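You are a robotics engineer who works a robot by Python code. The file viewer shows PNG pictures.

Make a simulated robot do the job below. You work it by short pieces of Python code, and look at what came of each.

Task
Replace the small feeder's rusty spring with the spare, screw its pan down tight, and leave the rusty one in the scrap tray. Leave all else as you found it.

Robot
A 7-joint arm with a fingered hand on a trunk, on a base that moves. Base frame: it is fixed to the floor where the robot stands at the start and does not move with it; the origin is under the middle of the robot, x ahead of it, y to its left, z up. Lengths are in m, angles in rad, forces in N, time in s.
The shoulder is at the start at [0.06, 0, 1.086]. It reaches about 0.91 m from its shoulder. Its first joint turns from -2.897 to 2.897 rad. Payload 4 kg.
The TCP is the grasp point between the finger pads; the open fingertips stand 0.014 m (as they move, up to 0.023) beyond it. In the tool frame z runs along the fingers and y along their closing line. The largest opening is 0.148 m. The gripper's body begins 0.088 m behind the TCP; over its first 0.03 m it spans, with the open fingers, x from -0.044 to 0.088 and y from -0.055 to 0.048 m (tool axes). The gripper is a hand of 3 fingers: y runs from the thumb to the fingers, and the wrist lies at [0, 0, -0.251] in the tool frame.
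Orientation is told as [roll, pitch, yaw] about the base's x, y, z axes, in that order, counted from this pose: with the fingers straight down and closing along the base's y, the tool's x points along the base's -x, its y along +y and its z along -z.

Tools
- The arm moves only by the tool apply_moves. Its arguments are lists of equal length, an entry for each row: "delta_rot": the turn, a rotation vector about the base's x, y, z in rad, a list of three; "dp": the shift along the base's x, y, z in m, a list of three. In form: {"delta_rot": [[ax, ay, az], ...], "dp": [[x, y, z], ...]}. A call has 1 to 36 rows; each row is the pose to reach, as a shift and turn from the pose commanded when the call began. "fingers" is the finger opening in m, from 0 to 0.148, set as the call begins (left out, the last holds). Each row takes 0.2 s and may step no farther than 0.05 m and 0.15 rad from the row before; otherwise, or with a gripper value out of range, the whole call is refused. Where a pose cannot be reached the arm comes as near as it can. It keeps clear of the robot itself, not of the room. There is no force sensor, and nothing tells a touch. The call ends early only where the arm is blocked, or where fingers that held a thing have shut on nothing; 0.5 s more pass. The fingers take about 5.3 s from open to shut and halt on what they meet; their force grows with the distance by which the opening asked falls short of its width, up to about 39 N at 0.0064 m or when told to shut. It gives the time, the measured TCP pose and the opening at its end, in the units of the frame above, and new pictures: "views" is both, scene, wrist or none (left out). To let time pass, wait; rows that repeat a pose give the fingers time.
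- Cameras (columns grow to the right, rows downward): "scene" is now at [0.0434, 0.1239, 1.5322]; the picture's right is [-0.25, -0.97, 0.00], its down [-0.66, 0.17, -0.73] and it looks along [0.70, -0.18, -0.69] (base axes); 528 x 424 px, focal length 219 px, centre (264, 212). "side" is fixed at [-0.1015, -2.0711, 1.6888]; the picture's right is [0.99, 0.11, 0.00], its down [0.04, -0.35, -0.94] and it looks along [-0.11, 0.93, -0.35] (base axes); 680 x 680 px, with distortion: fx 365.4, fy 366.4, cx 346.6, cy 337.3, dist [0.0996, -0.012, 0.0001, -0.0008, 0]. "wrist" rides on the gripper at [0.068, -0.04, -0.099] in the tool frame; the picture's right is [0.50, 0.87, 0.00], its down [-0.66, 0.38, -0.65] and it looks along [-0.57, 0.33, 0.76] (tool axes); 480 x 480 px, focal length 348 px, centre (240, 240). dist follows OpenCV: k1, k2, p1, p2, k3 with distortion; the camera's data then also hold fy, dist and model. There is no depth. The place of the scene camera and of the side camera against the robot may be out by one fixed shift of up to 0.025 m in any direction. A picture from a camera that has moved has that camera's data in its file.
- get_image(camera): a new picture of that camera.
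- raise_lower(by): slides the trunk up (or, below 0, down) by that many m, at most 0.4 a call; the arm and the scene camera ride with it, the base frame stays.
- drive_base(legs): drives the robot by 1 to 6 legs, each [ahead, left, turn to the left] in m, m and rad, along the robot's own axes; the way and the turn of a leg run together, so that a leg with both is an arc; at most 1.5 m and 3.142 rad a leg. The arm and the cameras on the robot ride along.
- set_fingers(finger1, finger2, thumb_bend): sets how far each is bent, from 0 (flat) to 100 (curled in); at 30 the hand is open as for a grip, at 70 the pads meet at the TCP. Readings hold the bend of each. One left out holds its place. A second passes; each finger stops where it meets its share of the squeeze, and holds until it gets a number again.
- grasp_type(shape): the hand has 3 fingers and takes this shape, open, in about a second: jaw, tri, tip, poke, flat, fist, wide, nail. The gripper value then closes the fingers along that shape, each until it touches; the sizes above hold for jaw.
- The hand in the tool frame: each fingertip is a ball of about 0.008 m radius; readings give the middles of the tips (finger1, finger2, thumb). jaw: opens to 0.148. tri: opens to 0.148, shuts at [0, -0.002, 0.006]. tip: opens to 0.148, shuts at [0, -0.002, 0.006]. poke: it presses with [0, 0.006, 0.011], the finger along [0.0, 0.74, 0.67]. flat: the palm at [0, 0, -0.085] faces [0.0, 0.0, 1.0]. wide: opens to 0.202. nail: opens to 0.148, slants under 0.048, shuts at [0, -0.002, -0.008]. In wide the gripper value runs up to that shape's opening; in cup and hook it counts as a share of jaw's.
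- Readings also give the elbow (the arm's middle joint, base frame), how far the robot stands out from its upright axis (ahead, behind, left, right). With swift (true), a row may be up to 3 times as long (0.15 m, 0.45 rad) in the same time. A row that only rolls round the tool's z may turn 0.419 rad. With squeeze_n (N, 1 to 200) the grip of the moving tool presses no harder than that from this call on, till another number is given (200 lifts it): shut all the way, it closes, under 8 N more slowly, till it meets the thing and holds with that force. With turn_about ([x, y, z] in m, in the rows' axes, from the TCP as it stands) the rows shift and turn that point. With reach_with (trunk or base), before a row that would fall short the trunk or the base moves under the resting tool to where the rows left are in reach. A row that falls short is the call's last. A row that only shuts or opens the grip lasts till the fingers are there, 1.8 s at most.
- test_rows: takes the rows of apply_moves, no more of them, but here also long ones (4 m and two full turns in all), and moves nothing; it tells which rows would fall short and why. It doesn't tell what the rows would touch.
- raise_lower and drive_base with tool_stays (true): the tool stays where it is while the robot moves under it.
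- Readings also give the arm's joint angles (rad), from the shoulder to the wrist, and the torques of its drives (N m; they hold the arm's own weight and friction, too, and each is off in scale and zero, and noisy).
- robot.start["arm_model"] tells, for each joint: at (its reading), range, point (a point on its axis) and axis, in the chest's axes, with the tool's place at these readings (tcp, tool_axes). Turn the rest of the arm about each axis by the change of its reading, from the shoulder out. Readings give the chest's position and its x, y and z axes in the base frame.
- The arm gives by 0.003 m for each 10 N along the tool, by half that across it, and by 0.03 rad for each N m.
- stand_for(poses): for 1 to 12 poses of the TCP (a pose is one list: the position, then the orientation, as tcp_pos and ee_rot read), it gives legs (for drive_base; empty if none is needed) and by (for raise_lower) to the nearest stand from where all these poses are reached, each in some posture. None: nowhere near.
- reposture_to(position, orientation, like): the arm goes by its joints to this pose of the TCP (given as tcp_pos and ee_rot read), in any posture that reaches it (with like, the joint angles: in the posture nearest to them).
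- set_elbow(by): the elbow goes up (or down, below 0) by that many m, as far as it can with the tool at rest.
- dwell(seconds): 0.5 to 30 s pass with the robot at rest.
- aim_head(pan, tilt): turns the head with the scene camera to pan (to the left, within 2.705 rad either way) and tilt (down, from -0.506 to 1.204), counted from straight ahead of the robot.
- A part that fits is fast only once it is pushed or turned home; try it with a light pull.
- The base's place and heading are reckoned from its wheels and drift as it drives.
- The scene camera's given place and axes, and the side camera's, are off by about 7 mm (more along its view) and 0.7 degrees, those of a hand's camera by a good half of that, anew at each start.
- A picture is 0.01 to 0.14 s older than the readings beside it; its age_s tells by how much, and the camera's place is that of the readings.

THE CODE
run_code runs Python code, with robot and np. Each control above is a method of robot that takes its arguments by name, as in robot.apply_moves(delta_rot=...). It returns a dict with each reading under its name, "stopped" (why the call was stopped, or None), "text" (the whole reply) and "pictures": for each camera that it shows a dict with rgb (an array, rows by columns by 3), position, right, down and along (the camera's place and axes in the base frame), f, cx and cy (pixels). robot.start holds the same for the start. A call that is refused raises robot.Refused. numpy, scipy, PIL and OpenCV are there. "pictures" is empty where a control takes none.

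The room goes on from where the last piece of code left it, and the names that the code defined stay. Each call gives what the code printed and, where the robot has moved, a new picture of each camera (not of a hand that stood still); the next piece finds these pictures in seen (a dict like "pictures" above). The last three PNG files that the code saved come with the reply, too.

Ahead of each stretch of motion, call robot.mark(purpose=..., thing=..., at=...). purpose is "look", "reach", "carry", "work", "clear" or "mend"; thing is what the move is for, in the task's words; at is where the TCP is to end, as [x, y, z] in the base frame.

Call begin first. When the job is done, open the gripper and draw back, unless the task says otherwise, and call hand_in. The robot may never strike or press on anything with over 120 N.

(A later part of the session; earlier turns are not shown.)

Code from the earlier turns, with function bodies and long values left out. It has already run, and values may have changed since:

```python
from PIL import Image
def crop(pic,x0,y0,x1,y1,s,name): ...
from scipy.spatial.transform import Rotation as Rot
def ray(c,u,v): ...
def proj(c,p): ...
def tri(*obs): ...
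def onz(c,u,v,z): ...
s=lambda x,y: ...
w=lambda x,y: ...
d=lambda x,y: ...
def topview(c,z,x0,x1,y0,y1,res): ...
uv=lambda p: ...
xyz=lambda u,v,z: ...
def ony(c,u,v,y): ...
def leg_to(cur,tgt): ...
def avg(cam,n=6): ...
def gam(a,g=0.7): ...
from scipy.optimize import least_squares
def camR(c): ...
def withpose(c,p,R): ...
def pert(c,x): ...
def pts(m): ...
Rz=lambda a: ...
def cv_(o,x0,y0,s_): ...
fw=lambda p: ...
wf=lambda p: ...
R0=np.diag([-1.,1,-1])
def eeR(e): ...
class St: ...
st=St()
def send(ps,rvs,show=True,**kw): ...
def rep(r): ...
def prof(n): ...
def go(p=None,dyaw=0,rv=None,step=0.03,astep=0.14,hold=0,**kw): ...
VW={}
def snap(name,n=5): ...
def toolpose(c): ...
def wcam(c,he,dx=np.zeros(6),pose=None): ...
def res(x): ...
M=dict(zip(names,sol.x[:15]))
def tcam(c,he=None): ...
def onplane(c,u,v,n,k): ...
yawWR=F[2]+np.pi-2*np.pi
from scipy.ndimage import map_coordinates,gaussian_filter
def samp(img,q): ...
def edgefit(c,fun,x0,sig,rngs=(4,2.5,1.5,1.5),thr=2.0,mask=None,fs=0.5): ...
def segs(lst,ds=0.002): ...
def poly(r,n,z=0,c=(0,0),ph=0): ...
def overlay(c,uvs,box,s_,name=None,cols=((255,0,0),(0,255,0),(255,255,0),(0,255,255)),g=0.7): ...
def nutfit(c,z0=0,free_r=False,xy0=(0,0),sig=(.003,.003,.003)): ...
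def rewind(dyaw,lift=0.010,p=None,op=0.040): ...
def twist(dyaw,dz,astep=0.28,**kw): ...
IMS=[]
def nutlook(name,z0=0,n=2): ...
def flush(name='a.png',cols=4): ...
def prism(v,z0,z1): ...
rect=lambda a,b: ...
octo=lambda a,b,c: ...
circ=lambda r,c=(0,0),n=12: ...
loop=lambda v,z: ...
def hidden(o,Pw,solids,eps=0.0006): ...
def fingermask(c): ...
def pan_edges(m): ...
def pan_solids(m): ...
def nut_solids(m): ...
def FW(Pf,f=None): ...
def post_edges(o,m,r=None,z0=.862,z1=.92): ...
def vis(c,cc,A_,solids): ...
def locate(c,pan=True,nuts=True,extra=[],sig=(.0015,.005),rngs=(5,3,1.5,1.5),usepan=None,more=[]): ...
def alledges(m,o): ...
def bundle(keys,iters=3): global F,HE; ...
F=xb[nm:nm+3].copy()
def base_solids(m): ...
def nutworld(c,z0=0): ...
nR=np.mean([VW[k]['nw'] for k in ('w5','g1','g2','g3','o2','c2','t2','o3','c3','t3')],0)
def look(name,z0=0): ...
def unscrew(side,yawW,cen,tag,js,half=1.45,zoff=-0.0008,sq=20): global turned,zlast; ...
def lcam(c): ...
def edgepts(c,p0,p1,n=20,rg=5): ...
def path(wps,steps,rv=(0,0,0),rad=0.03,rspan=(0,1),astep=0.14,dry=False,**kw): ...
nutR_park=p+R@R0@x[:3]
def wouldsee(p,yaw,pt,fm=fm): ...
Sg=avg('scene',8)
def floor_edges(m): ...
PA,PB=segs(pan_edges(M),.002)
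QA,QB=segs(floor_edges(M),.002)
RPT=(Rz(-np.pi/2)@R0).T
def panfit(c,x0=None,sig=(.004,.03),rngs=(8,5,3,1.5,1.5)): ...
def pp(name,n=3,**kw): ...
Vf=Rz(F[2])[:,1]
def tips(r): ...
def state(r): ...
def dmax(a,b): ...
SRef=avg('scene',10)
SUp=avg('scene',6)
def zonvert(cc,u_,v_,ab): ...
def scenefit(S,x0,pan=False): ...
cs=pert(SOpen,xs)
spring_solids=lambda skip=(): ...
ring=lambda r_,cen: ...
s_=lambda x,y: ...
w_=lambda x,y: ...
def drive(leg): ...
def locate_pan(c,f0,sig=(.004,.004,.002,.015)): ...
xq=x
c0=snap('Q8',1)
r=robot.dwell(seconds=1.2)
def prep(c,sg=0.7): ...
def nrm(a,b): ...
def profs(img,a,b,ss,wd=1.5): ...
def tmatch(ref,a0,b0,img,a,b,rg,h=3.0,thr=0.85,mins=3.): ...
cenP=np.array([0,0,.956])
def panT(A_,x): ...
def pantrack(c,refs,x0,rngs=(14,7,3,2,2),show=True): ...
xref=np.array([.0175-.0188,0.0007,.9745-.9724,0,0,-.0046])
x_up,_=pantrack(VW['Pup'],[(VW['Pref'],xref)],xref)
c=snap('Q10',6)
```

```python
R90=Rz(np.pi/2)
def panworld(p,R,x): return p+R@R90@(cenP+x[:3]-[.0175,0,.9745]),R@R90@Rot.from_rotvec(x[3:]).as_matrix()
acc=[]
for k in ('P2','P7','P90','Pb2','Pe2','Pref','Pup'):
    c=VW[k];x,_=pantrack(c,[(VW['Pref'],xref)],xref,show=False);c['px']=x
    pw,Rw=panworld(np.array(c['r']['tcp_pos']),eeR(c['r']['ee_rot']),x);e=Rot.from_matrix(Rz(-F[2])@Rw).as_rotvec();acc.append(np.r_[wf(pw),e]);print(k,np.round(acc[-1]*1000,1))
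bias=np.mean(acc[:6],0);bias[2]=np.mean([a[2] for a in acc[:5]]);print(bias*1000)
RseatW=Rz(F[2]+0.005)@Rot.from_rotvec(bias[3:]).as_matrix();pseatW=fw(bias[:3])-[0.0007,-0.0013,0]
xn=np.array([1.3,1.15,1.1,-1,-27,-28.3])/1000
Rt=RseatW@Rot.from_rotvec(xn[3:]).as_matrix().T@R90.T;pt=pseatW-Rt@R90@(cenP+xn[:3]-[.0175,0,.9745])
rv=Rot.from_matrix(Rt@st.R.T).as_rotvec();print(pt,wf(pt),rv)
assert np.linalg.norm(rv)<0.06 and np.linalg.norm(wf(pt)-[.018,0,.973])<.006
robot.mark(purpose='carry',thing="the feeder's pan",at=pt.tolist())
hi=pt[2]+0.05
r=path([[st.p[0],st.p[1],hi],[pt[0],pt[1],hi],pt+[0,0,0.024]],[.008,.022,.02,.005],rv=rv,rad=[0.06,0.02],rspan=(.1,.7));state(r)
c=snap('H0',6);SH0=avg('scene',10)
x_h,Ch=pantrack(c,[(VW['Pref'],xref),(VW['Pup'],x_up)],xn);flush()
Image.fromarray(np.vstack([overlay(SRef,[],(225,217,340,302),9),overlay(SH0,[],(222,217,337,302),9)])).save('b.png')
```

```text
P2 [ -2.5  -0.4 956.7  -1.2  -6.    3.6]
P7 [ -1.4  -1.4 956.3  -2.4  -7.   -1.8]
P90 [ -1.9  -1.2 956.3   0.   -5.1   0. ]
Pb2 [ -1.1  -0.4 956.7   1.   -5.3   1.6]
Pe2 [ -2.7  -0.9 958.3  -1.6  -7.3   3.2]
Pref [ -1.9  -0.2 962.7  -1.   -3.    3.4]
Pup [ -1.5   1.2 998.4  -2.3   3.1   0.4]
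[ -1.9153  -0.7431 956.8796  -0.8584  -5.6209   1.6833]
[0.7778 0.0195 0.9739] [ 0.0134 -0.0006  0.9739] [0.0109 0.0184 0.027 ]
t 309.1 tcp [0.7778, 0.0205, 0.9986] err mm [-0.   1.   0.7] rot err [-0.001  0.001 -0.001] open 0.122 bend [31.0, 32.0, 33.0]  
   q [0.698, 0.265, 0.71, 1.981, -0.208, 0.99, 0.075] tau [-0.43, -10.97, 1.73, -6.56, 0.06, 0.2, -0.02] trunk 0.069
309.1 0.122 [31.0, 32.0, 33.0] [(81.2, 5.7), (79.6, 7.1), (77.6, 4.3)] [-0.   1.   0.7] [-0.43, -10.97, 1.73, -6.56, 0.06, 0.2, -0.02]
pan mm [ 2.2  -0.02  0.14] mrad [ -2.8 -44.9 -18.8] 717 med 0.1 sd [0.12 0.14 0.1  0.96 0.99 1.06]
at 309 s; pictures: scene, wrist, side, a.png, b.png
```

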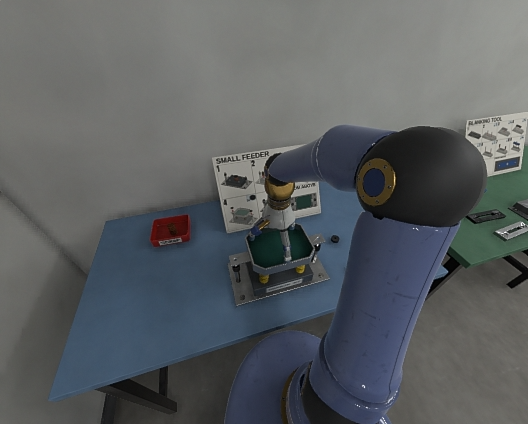

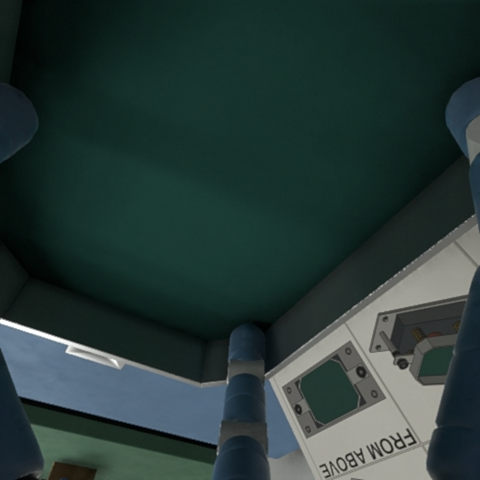

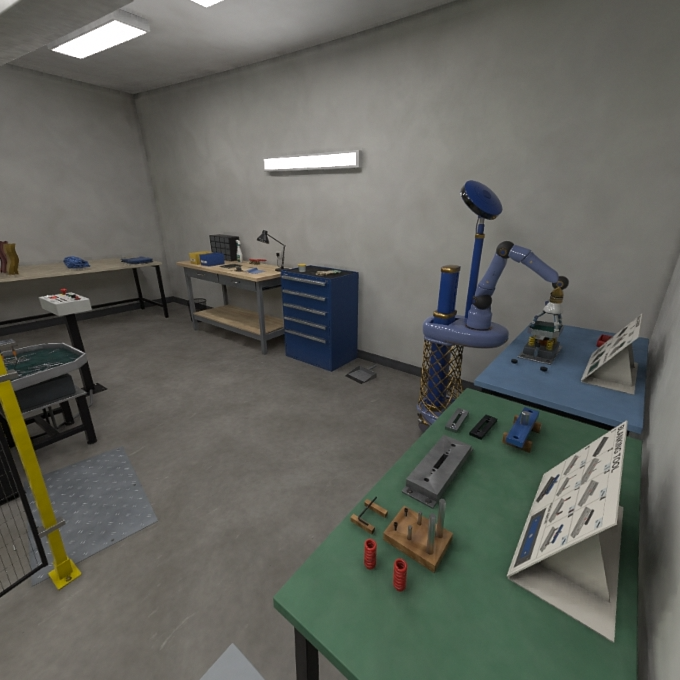

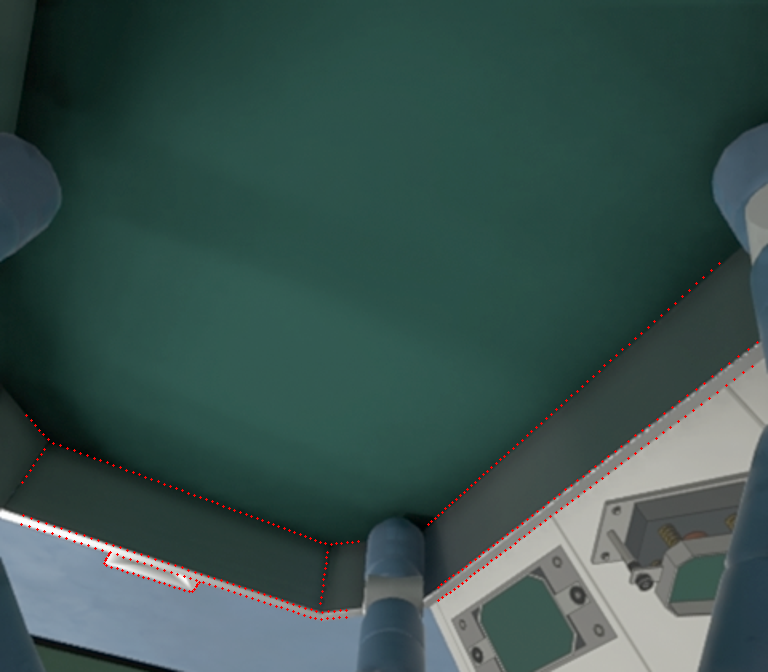

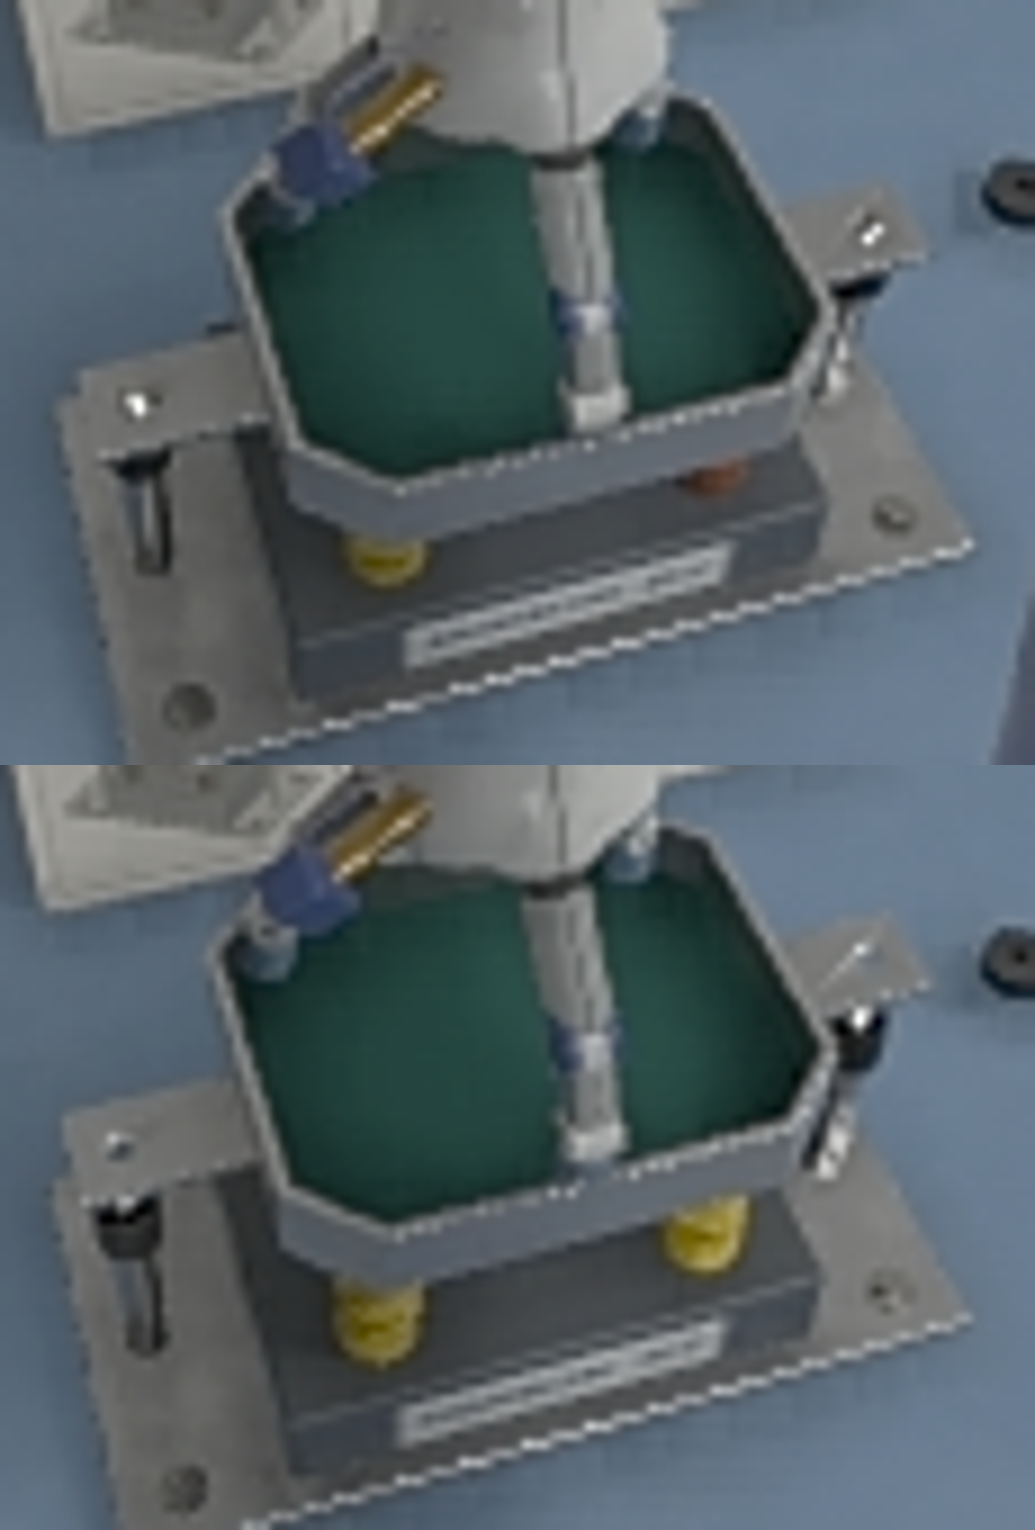

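```python
Sst=loop(rect(M['pa'],M['pb']),M['pz'])+[([-.0695,-.097,.9],[-.0695,.097,.9]),([-.0695,.099,.9],[.0,.099,.9]),([-.07,-.097,.858],[-.07,.097,.858]),([-.170,.25,.85],[-.170,.6,.85]),([-.17,.63,.85],[.44,.63,.85]),([.224,-.28,.853],[.224,.145,.853])]
def scenetrack(S,dz0,refs=((SRef,0.0058),(Sg,0.0),(SUp,0.0415))):
    out=[]
    for Sr,dzr in refs:
        cr=withpose(Sr,cs['position'],camR(cs));ri=prep(Sr,.6);img=prep(S,.6);o=wf(cr['position'])
        def camx(y): return withpose(S,cs['position']+y[:3],Rot.from_rotvec(y[3:]).as_matrix()@camR(cs))
        sh_=lambda sol,dz:[(N,K+N[:,2]*dz) for N,K in sol]
        A_,B_=segs(Sst+post_edges(o,M),.003);ok=~hidden(o,A_,[prism(rect(.066,.096),.86,.897)]+sh_(pan_solids(M),dzr)+sh_(pan_solids(M),dz0),eps=-.000)&~hidden(o,A_,sh_(pan_solids(M),dzr)+sh_(pan_solids(M),dz0),eps=-.006);A_,B_=FW(A_[ok]),FW(B_[ok])
        y0=np.r_[S['position']-Sr['position'],0,0,-.005];y=y0.copy();a0,b0=proj(cr,A_),proj(cr,B_)
        for rg in (3,1.5,1):
            tg,n,ok=tmatch(ri,a0,b0,img,proj(camx(y),A_),proj(camx(y),B_),rg,h=2.2,mins=2)
            def rs(v):
                e=((proj(camx(v),A_[ok])-tg[ok])*n[ok]).sum(1)/.25;return np.r_[.6*np.sign(e)*np.sqrt(np.log1p(e*e)),(v-y0)/[.005,.005,.0005,.001,.001,.01]]
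            y=least_squares(rs,y,x_scale=.001).x
        cn=camx(y);n1=ok.sum();u1=proj(cn,A_[ok])
        ex=loop(octo(M['ra'],M['rb'],M['c']),.951)
        A_,B_=segs(pan_edges(M)+ex,.003);ok=~hidden(o,A_,[prism(octo(M['ra'],M['rb'],M['c']),.951,M['rz'])]);A_,B_=A_[ok],B_[ok]
        ok=~((A_[:,0]>.045))&~((A_[:,0]<-.06)&(np.abs(A_[:,1])<.025)&(A_[:,2]>.97));A_,B_=A_[ok],B_[ok]
        Tp=lambda P_,v:FW((P_-cenP)@Rot.from_rotvec(v[3:]).as_matrix().T+cenP+v[:3])
        vr=np.array([0,0,dzr,0,0,0]);a0,b0=proj(cr,Tp(A_,vr)),proj(cr,Tp(B_,vr));v0=VPRI.copy();v=v0.copy()
        for rg in (2,1.2,1):
            tg,n,ok=tmatch(ri,a0,b0,img,proj(cn,Tp(A_,v)),proj(cn,Tp(B_,v)),rg,h=2.2,mins=3)
            def rs(w):
                e=((proj(cn,Tp(A_[ok],w))-tg[ok])*n[ok]).sum(1)/.25;return np.r_[.6*np.sign(e)*np.sqrt(np.log1p(e*e)),(w-v0)/[.005,.005,.0005,.002,.002,.03]]
            so=least_squares(rs,v,x_scale=.001);v=so.x
        print('cam',np.round(y*1000,1),n1,'| pan',np.round(v*1000,2),ok.sum(),'sd',np.round(np.sqrt(np.diag(np.linalg.inv(so.jac.T@so.jac)))*1000,2));out.append(v)
    IMS.append(overlay(S,[u1,proj(cn,Tp(A_[ok],v))],(222,217,337,312),9));return np.array(out)
def panerr(p,R,x):
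    pw,Rw=panworld(p,R,x);return np.r_[Rz(-F[2])@(pw-pseatW),Rz(-F[2])@Rot.from_matrix(Rw@RseatW.T).as_rotvec()]
c=VW['H0']
print('cmd ',np.round(panerr(c['cp'],c['cR'],x_h)*1000,2));VPRI=panerr(np.array(c['r']['tcp_pos']),eeR(c['r']['ee_rot']),x_h);print('read',np.round(VPRI*1000,2))
vs=scenetrack(SH0,VPRI[2]);flush()
```

```text
cmd  [  0.92  -1.13  23.02  -1.36 -17.94   9.5 ]
read [  0.39  -0.28  23.7   -2.75 -17.37   8.56]
cam [-3.6 -9.   0.4 -0.6 -0.3 -7.8] 738 | pan [  2.12  -0.41  24.06  -3.39 -18.27   5.82] 370 sd [0.28 0.15 0.39 1.7  1.82 1.96]
cam [-3.1 -8.9 -0.  -0.5 -0.  -7.9] 738 | pan [  1.69  -0.14  24.1   -3.92 -17.43   3.8 ] 352 sd [0.28 0.15 0.4  1.74 1.85 2.06]
cam [-3.  -8.8  0.3 -0.6 -0.  -8. ] 730 | pan [  0.54  -1.61  23.41  -1.28 -18.73   7.64] 369 sd [0.28 0.15 0.39 1.71 1.81 2.05]
at 309 s; pictures: a.png
```

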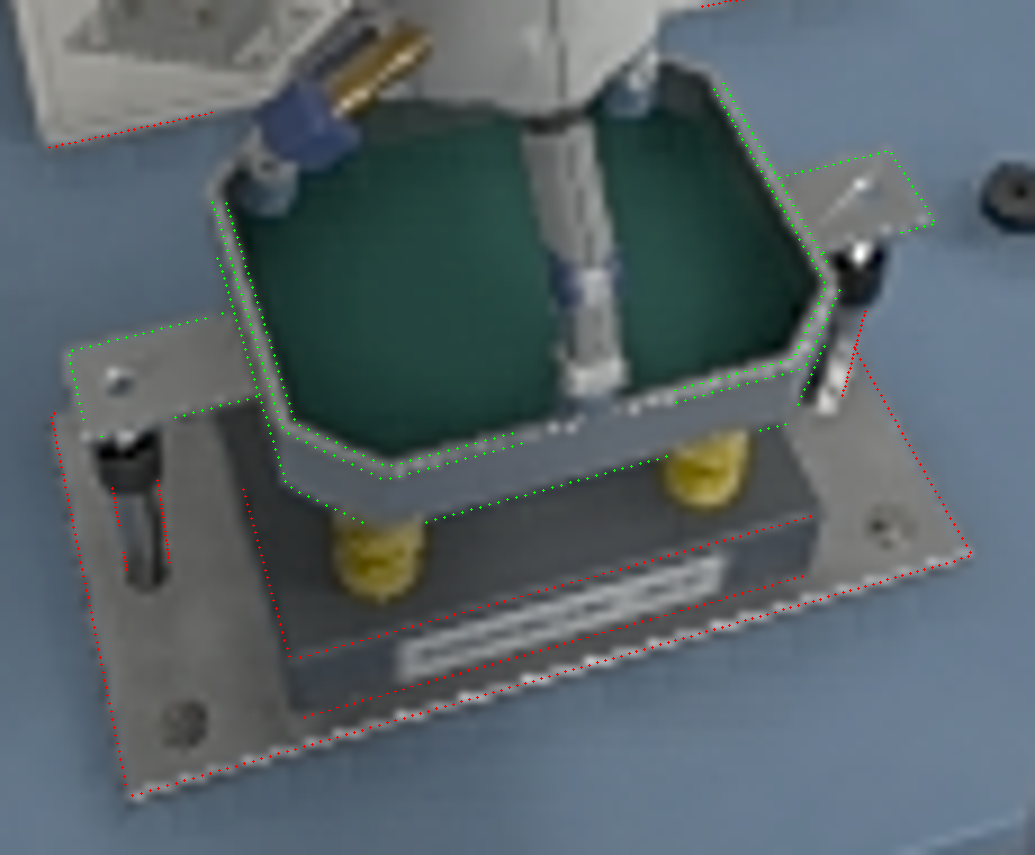

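```python
def pancorr(v,x,dz,**kw):
    pw,Rw=panworld(st.p,st.R,x);rv=-Rz(F[2])@v[3:];Rc=Rot.from_rotvec(rv).as_matrix()
    tg=pw+Rc@(st.p-pw)-Rz(F[2])@[v[0],v[1],0]+[0,0,dz];return go(tg,rv=rv,**kw)
def panmeas(name):
    global VPRI
    c=snap(name,4);S=avg('scene',8);x,_=pantrack(c,[(VW['Pref'],xref),(VW['Pup'],x_up)],x_h);IMS.clear()
    print('cmd ',np.round(panerr(c['cp'],c['cR'],x)*1000,2));VPRI=panerr(np.array(c['r']['tcp_pos']),eeR(c['r']['ee_rot']),x);print('read',np.round(VPRI*1000,2))
    vs=scenetrack(S,VPRI[2]);IMS.clear();overlay(S,[],(222,217,337,302),9,'b.png');overlay(c,[],(30,310,170,400),7,'a.png');return x,vs
r=pancorr(np.array([1.2,-0.3,0,-2.5,-18,6.5])/1000,x_h,-0.005,step=0.002)
x_h,vs=panmeas('H1')
```

```text
t 310.1 tcp [0.7765, 0.0204, 0.9925] err mm [-0.6  0.3 -0.1] rot err [ 0.001 -0.003  0.006] open 0.122 bend [31.0, 32.0, 33.0]  
   q [0.693, 0.286, 0.703, 1.977, -0.215, 0.991, 0.08] tau [-0.55, -10.62, 1.4, -6.74, -0.05, 0.23, -0.04] trunk 0.069
pan mm [2.12 0.08 0.18] mrad [ -4.3 -45.  -18.5] 713 med 0.1 sd [0.12 0.14 0.1  0.98 1.01 1.07]
cmd  [-0.36 -0.74 18.07 -0.32 -0.09  3.31]
read [-1.03 -0.83 17.88  2.32 -2.31  8.88]
cam [-3.7 -9.1  0.4 -0.5 -0.4 -7.5] 750 | pan [ 0.73 -1.27 18.05  1.11 -3.95  5.69] 376 sd [0.27 0.15 0.39 1.68 1.79 1.82]
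cam [-3.2 -8.9 -0.1 -0.6 -0.  -7.7] 736 | pan [ 0.31 -0.97 17.99  1.05 -2.62  3.36] 349 sd [0.28 0.16 0.4  1.73 1.81 1.89]
cam [-3.1 -8.9  0.2 -0.5 -0.  -7.8] 721 | pan [-1.04 -2.51 17.31  3.   -3.27  8.95] 349 sd [0.29 0.15 0.4  1.7  1.84 2.14]
at 310 s; pictures: scene, wrist, side, b.png, a.png
```

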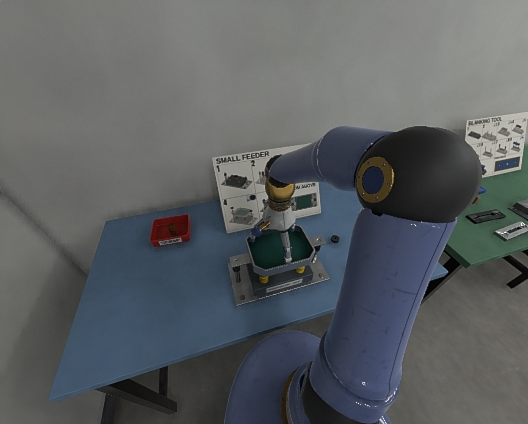

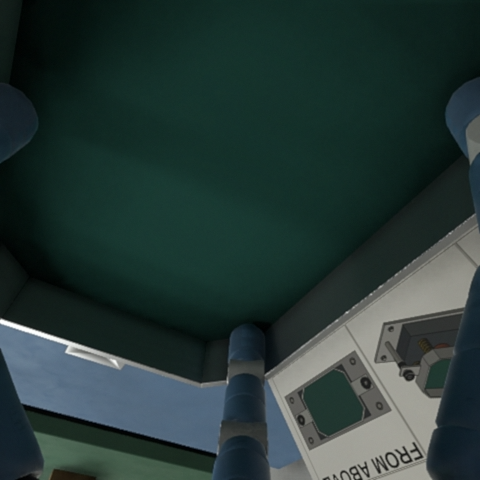

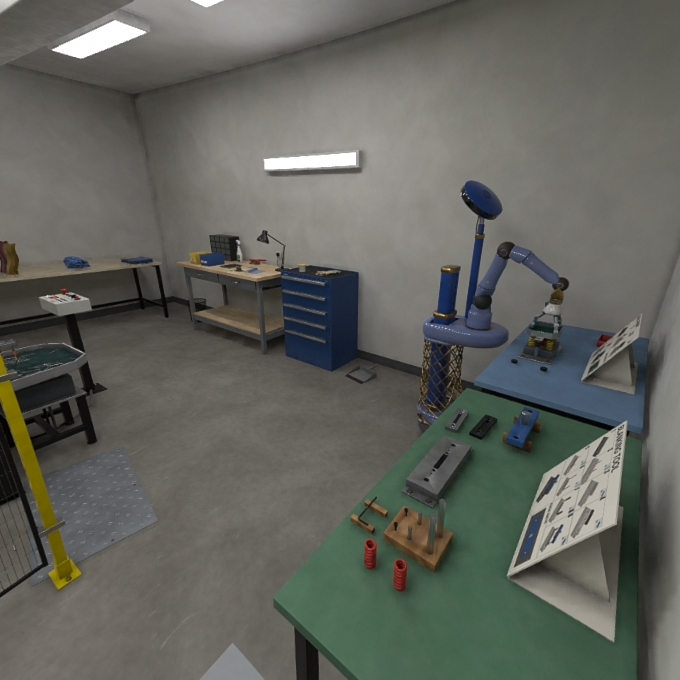

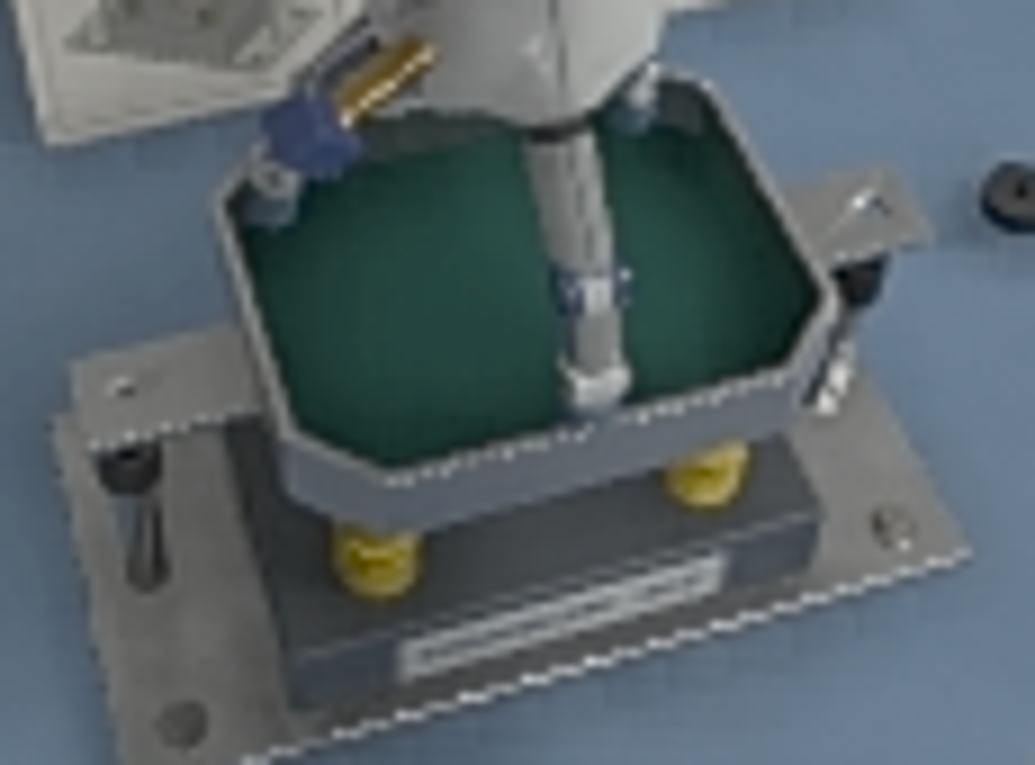

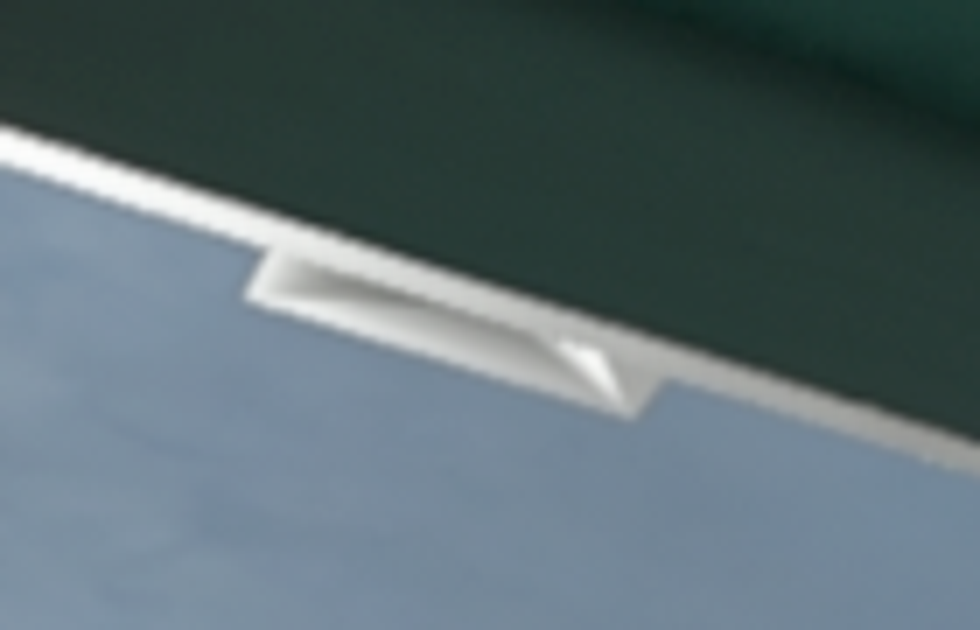

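```python
p1=st.p+0.001*Vf
ps=[p1-[0,0,z] for z in (0.0002,0.0008,0.002,0.0035,0.005,0.0065,0.008)]
r=send(ps,[[0,0,-0.0025]]*len(ps));state(r)
x_h,vs=panmeas('H2')
```

```text
t 311.7 tcp [0.7786, 0.0213, 0.9856] err mm [1.  0.4 1. ] rot err [-0.    -0.004  0.005] open 0.1218 bend [31.0, 32.0, 33.0]  
   q [0.681, 0.298, 0.696, 1.988, -0.225, 0.972, 0.096] tau [-0.23, -11.46, 1.71, -6.55, -0.08, 0.06, -0.08] trunk 0.069
311.7 0.1218 [31.0, 32.0, 33.0] [(81.2, 5.7), (79.6, 7.1), (77.6, 4.3)] [1.  0.4 1. ] [-0.23, -11.46, 1.71, -6.55, -0.08, 0.06, -0.08]
pan mm [ 2.18 -0.01  0.15] mrad [ -4.1 -44.7 -19.4] 718 med 0.1 sd [0.12 0.13 0.09 0.95 0.99 1.04]
cmd  [-0.3   0.21 10.03 -0.09  0.21 -0.05]
read [ 0.38  0.97 10.93  1.57 -3.05  5.02]
cam [-3.5 -8.9  0.3 -0.6 -0.4 -7.8] 751 | pan [ 1.06  0.68 11.01  1.31 -4.08  2.74] 384 sd [0.27 0.15 0.39 1.71 1.79 1.82]
cam [-3.  -8.9 -0.2 -0.5 -0.  -7.9] 743 | pan [ 0.69  0.93 10.9   1.32 -3.09  1.54] 368 sd [0.28 0.15 0.4  1.74 1.81 1.89]
cam [-3.  -8.8  0.1 -0.6 -0.1 -8. ] 719 | pan [-0.66 -0.56 10.31  3.23 -3.89  5.65] 355 sd [0.29 0.16 0.41 1.7  1.84 2.21]
at 312 s; pictures: scene, wrist, side, b.png, a.png
```

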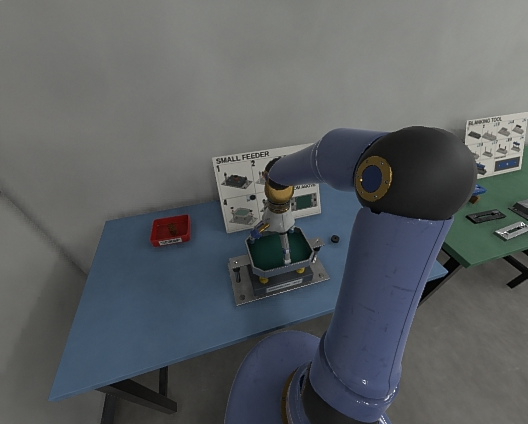

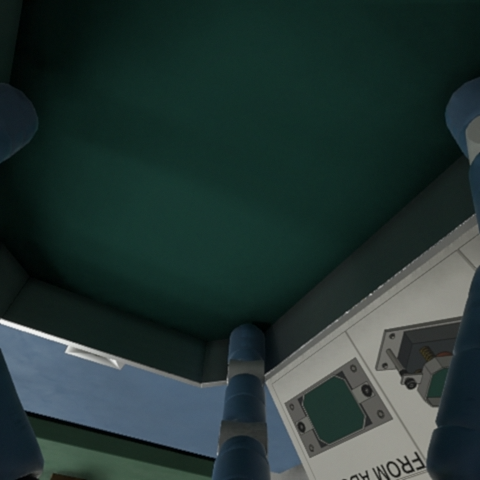

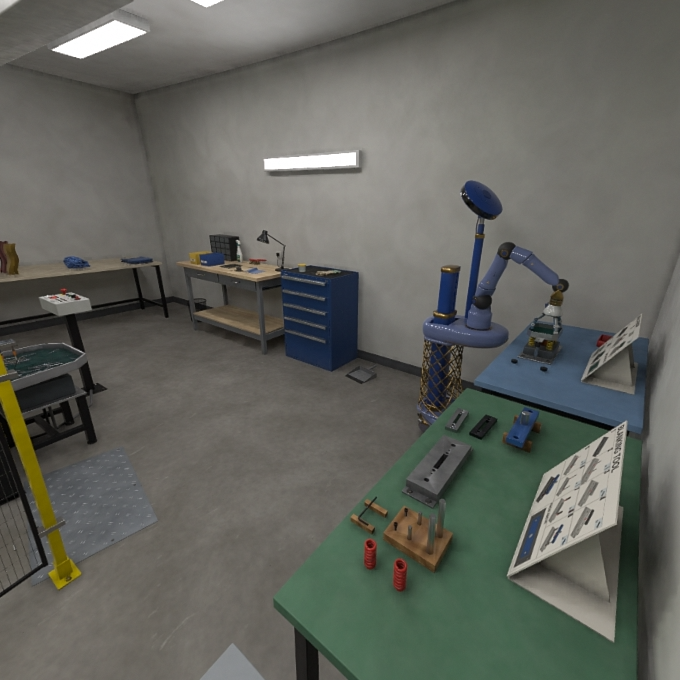

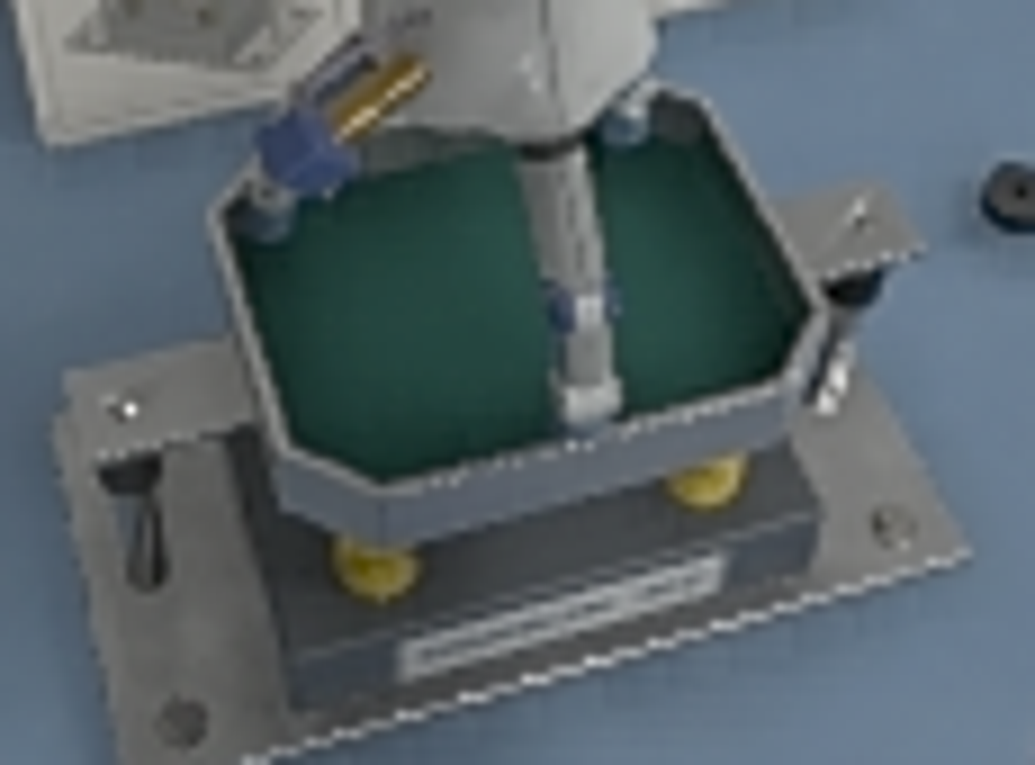

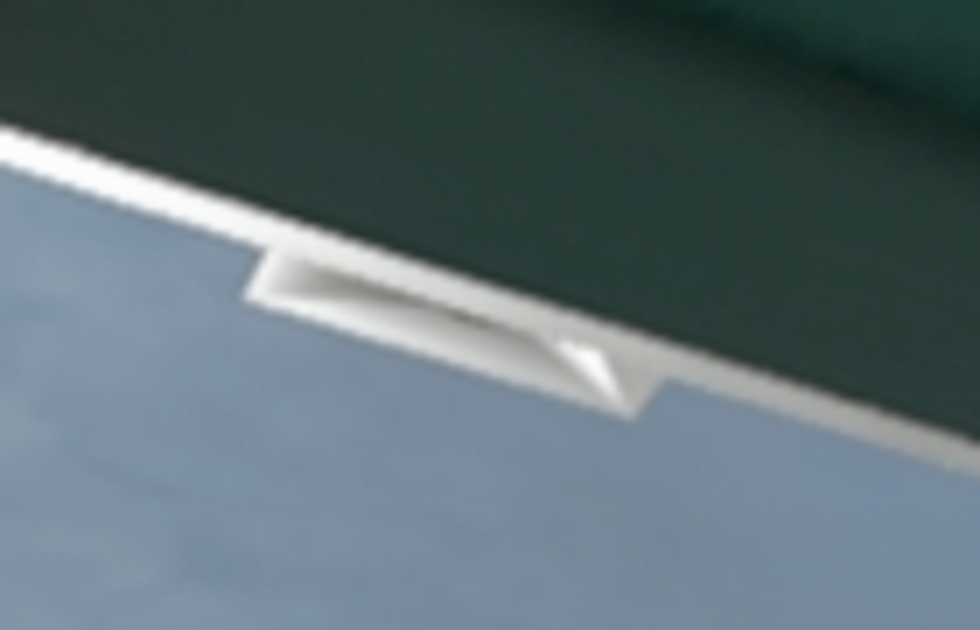

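```python
r=go(st.p-0.0003*Vf-[0,0,0.0125],step=0.0025);state(r)
x_h,vs=panmeas('H3')
```

```text
t 313.5 tcp [0.777, 0.0218, 0.9748] err mm [-0.5  1.1  2.7] rot err [0.001 0.003 0.007] open 0.1218 bend [31.0, 32.0, 33.0]  
   q [0.665, 0.323, 0.684, 1.998, -0.248, 0.946, 0.113] tau [-0.71, -9.1, 1.2, -5.32, -0.07, 0.09, 0.07] trunk 0.069
313.5 0.1218 [31.0, 32.0, 33.0] [(81.2, 5.7), (79.6, 7.1), (77.6, 4.3)] [-0.5  1.1  2.7] [-0.71, -9.1, 1.2, -5.32, -0.07, 0.09, 0.07]
pan mm [2.03 0.04 0.27] mrad [ -2.7 -45.4 -17.5] 619 med 0.1 sd [0.13 0.14 0.1  1.04 1.02 1.12]
cmd  [-0.44 -0.04 -2.34  1.31 -0.41  1.79]
read [-1.49  0.55  0.36  0.81  2.28  8.88]
cam [-3.9 -8.9  0.5 -0.6 -0.5 -7.5] 769 | pan [0.47 0.69 0.3  0.94 1.59 4.43] 381 sd [0.27 0.15 0.4  1.74 1.78 1.8 ]
cam [-3.4 -8.8  0.  -0.6 -0.2 -7.7] 762 | pan [0.08 0.99 0.34 0.11 2.26 2.82] 389 sd [0.27 0.15 0.4  1.71 1.77 1.77]
cam [-3.4 -8.4  0.3 -0.9 -0.2 -7.9] 704 | pan [-1.39 -0.55 -0.3   2.29  2.07  2.62] 327 sd [0.29 0.17 0.42 1.77 1.86 2.25]
at 314 s; pictures: scene, wrist, side, b.png, a.png
```

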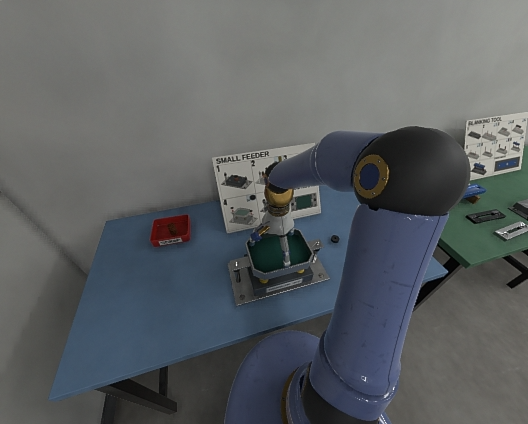

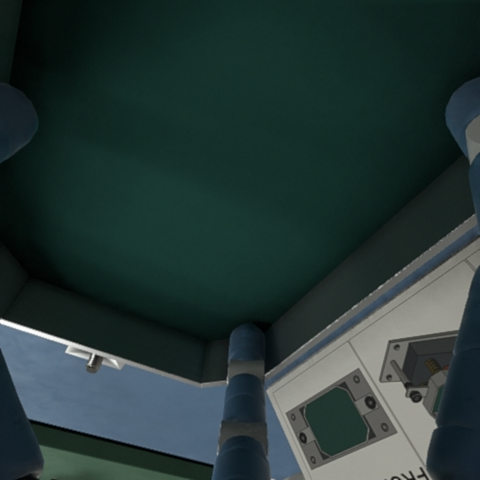

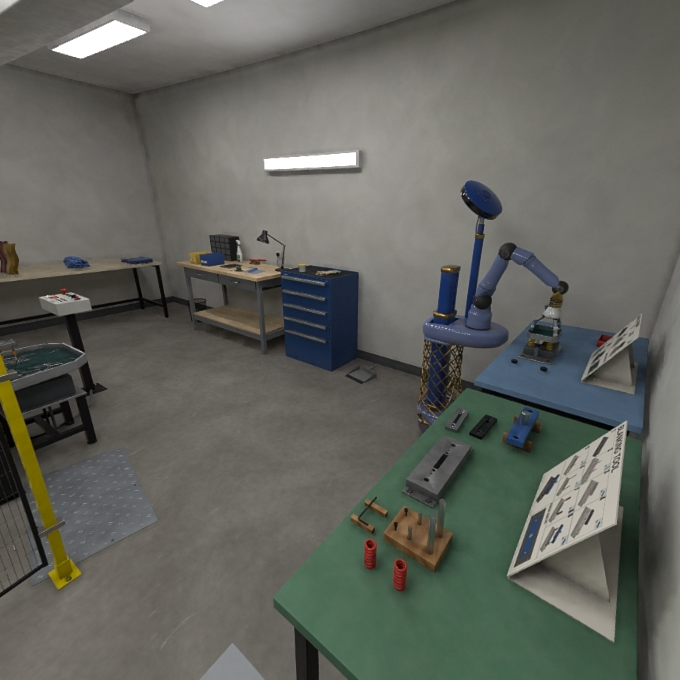

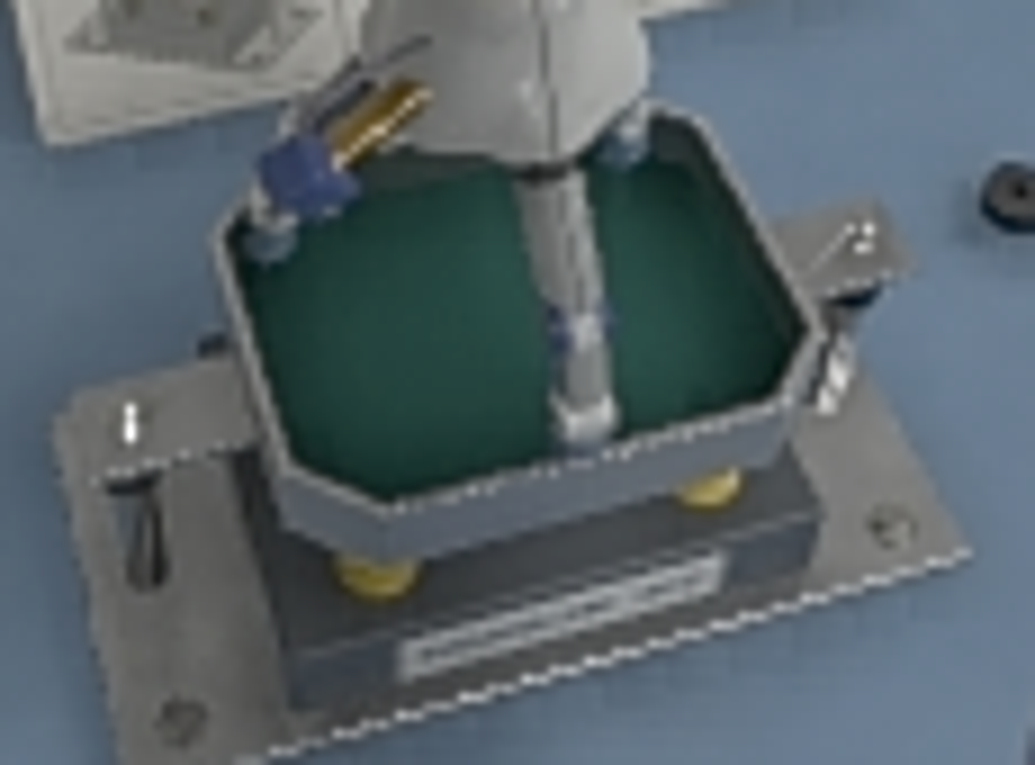

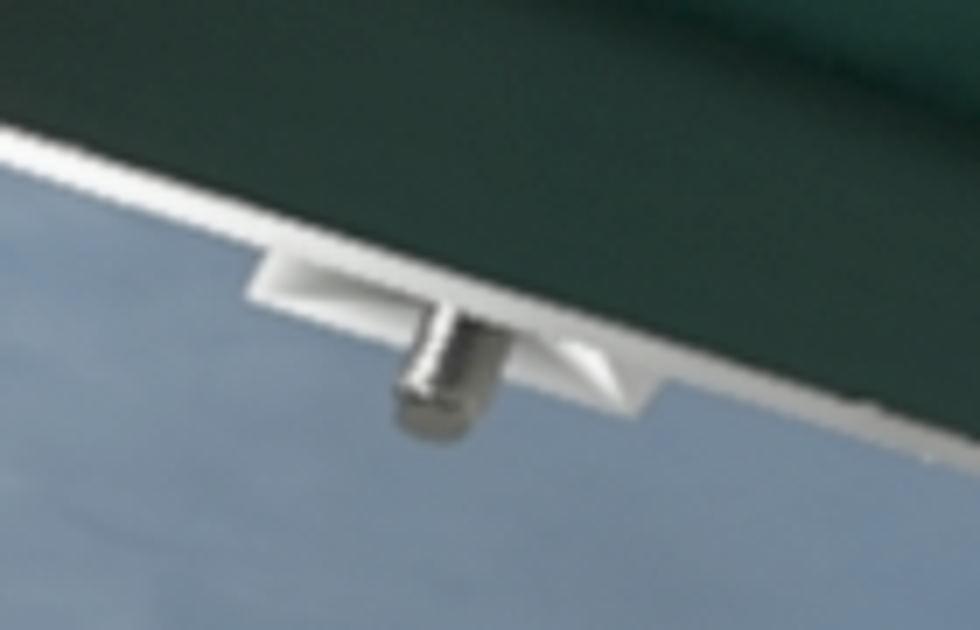

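```python
robot.mark(purpose='clear',thing="the feeder's pan",at=(st.p+[0,0,0.003]).tolist())
r=go(st.p+[0,0,0.003],fingers=0.12,squeeze_n=20,hold=2,show=False);state(r)
assert max(np.hypot(*t[:2]) for t in r['fingertips'])<0.076
robot.mark(purpose='reach',thing="right thumb nut of the pan",at=nutR_park.tolist())
y0=yawWR+1.45;rv=Rot.from_matrix(Rz(y0)@st.R.T).as_rotvec();tg=nutR_park+[0,0.001,0.024]
r=path([[st.p[0],st.p[1],1.03],[tg[0],tg[1],1.03],tg],[.012,.025,.028,.012],rv=rv,rad=[0.03,0.05],rspan=(.1,.6),fingers=0.046);st.yaw=y0;state(r)
c=snap('N0',3);x,j=nutfit(c,0.024);print(x[:3]*1000,j['n'],j['med'])
overlay(c,[j['uv'][j['ok']]],(140,110,340,310),4,'a.png');
```

```text
314.6 0.1208 [38.0, 38.0, 36.0] [(66.5, 6.1), (66.6, 5.6), (70.4, 5.7)] [0.  0.  0.4] [-0.21, -9.79, 1.66, -5.22, 0.01, 0.09, -0.01]
t 318.8 tcp [0.5736, -0.1456, 0.8923] err mm [-0.4  1.5 -0. ] rot err [ 0.002 -0.     0.008] open 0.0462 bend [58.0, 58.0, 58.0]  
   q [1.075, 0.473, 0.379, 2.028, -0.265, 0.689, -0.419] tau [-0.06, -12.46, 1.4, -4.04, -0.02, -0.01, 0.02] trunk 0.069
318.8 0.0462 [58.0, 58.0, 58.0] [(29.6, 4.8), (30.7, 6.5), (30.9, 6.7)] [-0.4  1.5 -0. ] [-0.06, -12.46, 1.4, -4.04, -0.02, -0.01, 0.02]
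[-1.1269  1.5392 22.6087] 82 0.15722999494718443
at 319 s; pictures: scene, wrist, side, a.png
```

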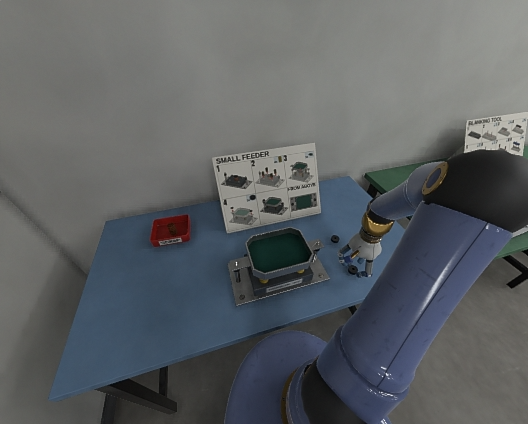

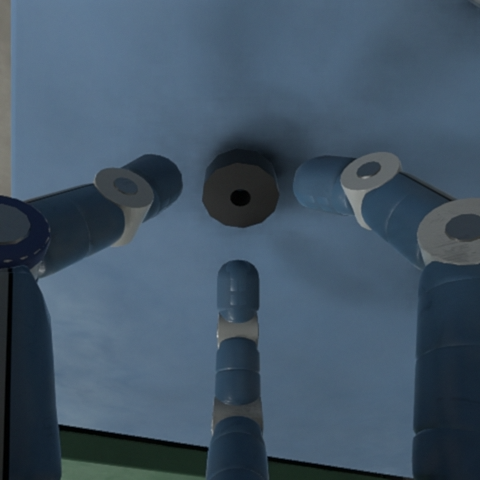

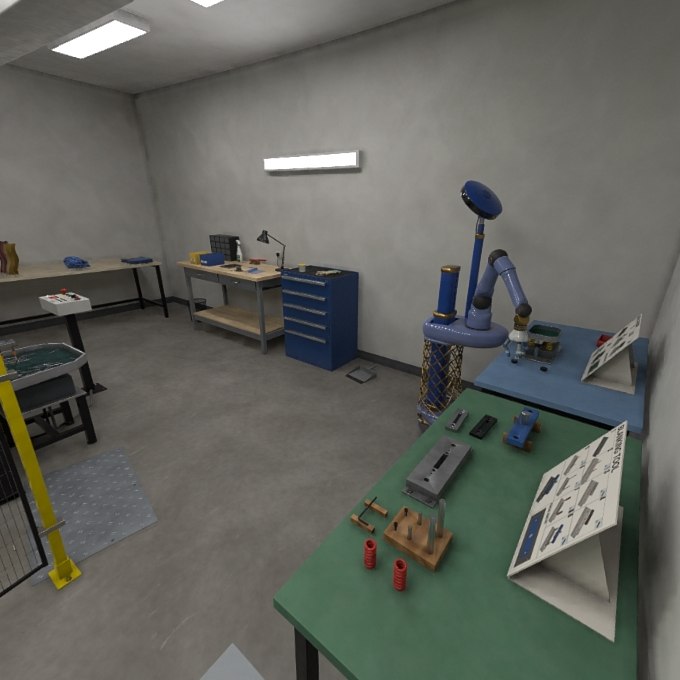

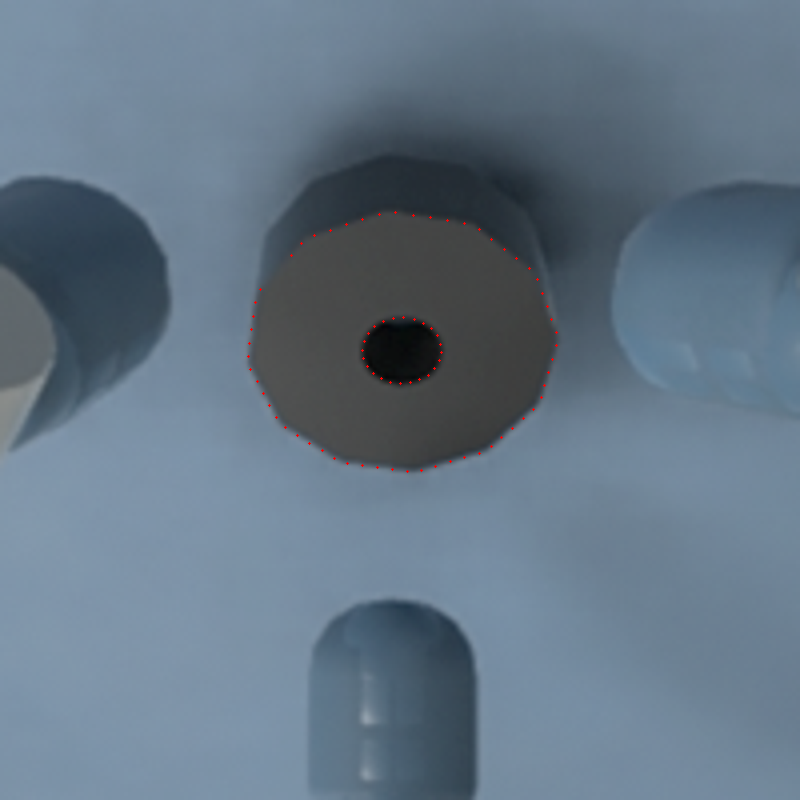

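```python
def picknut(c,x,tag):
    p,R=toolpose(c);w_=p+R@R0@x[:3];ph=(np.degrees(x[3])%30)-15;print(w_,ph)
    r=go([w_[0],w_[1],0.868],dyaw=-np.radians(ph),step=0.009,show=False);c=snap(tag+'1',2);x,j=nutfit(c,0);print(np.round(x[:3]*1000,2),np.round(np.degrees(x[3:6]),1))
    e=st.R@R0@(x[:3]-[0,0,-0.0005]);assert np.linalg.norm(e)<0.004
    r=go(st.p+0.7*e,fingers=0.02,squeeze_n=20,hold=1,show=False);state(r);assert 0.026<r['opening']<0.035
picknut(c,x,'N')
robot.mark(purpose='carry',thing="right thumb nut of the pan",at=[nR[0],nR[1],0.977])
tg=np.array([nR[0]-0.0005,nR[1]+0.0012,1.018])
r=path([[st.p[0],st.p[1],1.022],tg],[.008,.028,.012],rv=[0,0,yawWR+1.45-st.yaw],rad=[0.06],rspan=(.1,.8));state(r)
c=snap('N2',5);x,j=nutfit(c,-.0015);p,R,i=locate(c,nuts=False,extra=[prism(circ(.019,(0,-.1365)),1.0,1.022)])
print(np.round(x[:3]*1000,2),np.round(np.degrees(x[3:6]),1),'hand',wf(p),p-st.p,i['n'],i['med'],i['sd']);print('nut bottom',wf(p+R@R0@(x[:3]+[0,0,.018])))
cc=lcam(c);overlay(c,[i['uv'][i['ok']],proj(cc,ring(.0033,[0,-.1365,.968])),j['uv'][j['ok']]],(100,0,400,280),4,'a.png');
```

```text
[ 0.5743 -0.1482  0.8697] 9.944459892906277
[ 1.06  0.18 -1.59] [-15.1  -0.4  -0.4]
320.9 0.0307 [63.0, 63.0, 62.0] [(21.2, 5.0), (20.8, 5.1), (20.4, 5.1)] [-1.2 -1.1 -0.1] [-0.2, -12.17, 1.22, -3.94, -0.01, 0.05, -0.02]
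t 324.5 tcp [0.6955, -0.0865, 1.0191] err mm [-0.3  2.3  1.1] rot err [ 0.004 -0.001  0.003] open 0.0299 bend [64.0, 64.0, 63.0]  
   q [0.894, 0.253, 0.543, 1.892, -0.147, 1.038, -0.18] tau [0.28, -9.7, 1.23, -5.41, 0.08, -0.02, -0.04] trunk 0.069
324.5 0.0299 [64.0, 64.0, 63.0] [(21.6, 5.1), (20.5, 4.7), (18.9, 4.7)] [-0.3  2.3  1.1] [0.28, -9.7, 1.23, -5.41, 0.08, -0.02, -0.04]
[ 0.59  0.83 -1.79] [-16.8  -0.5  -1. ] hand [-0.0019 -0.1359  1.0198] [-0.0008  0.0002  0.0018] 233 0.21775818009579836 [0.0001 0.0001 0.0002 0.0007 0.0009 0.0008]
nut bottom [-0.0009 -0.1354  1.0036]
at 325 s; pictures: scene, wrist, side, a.png
```

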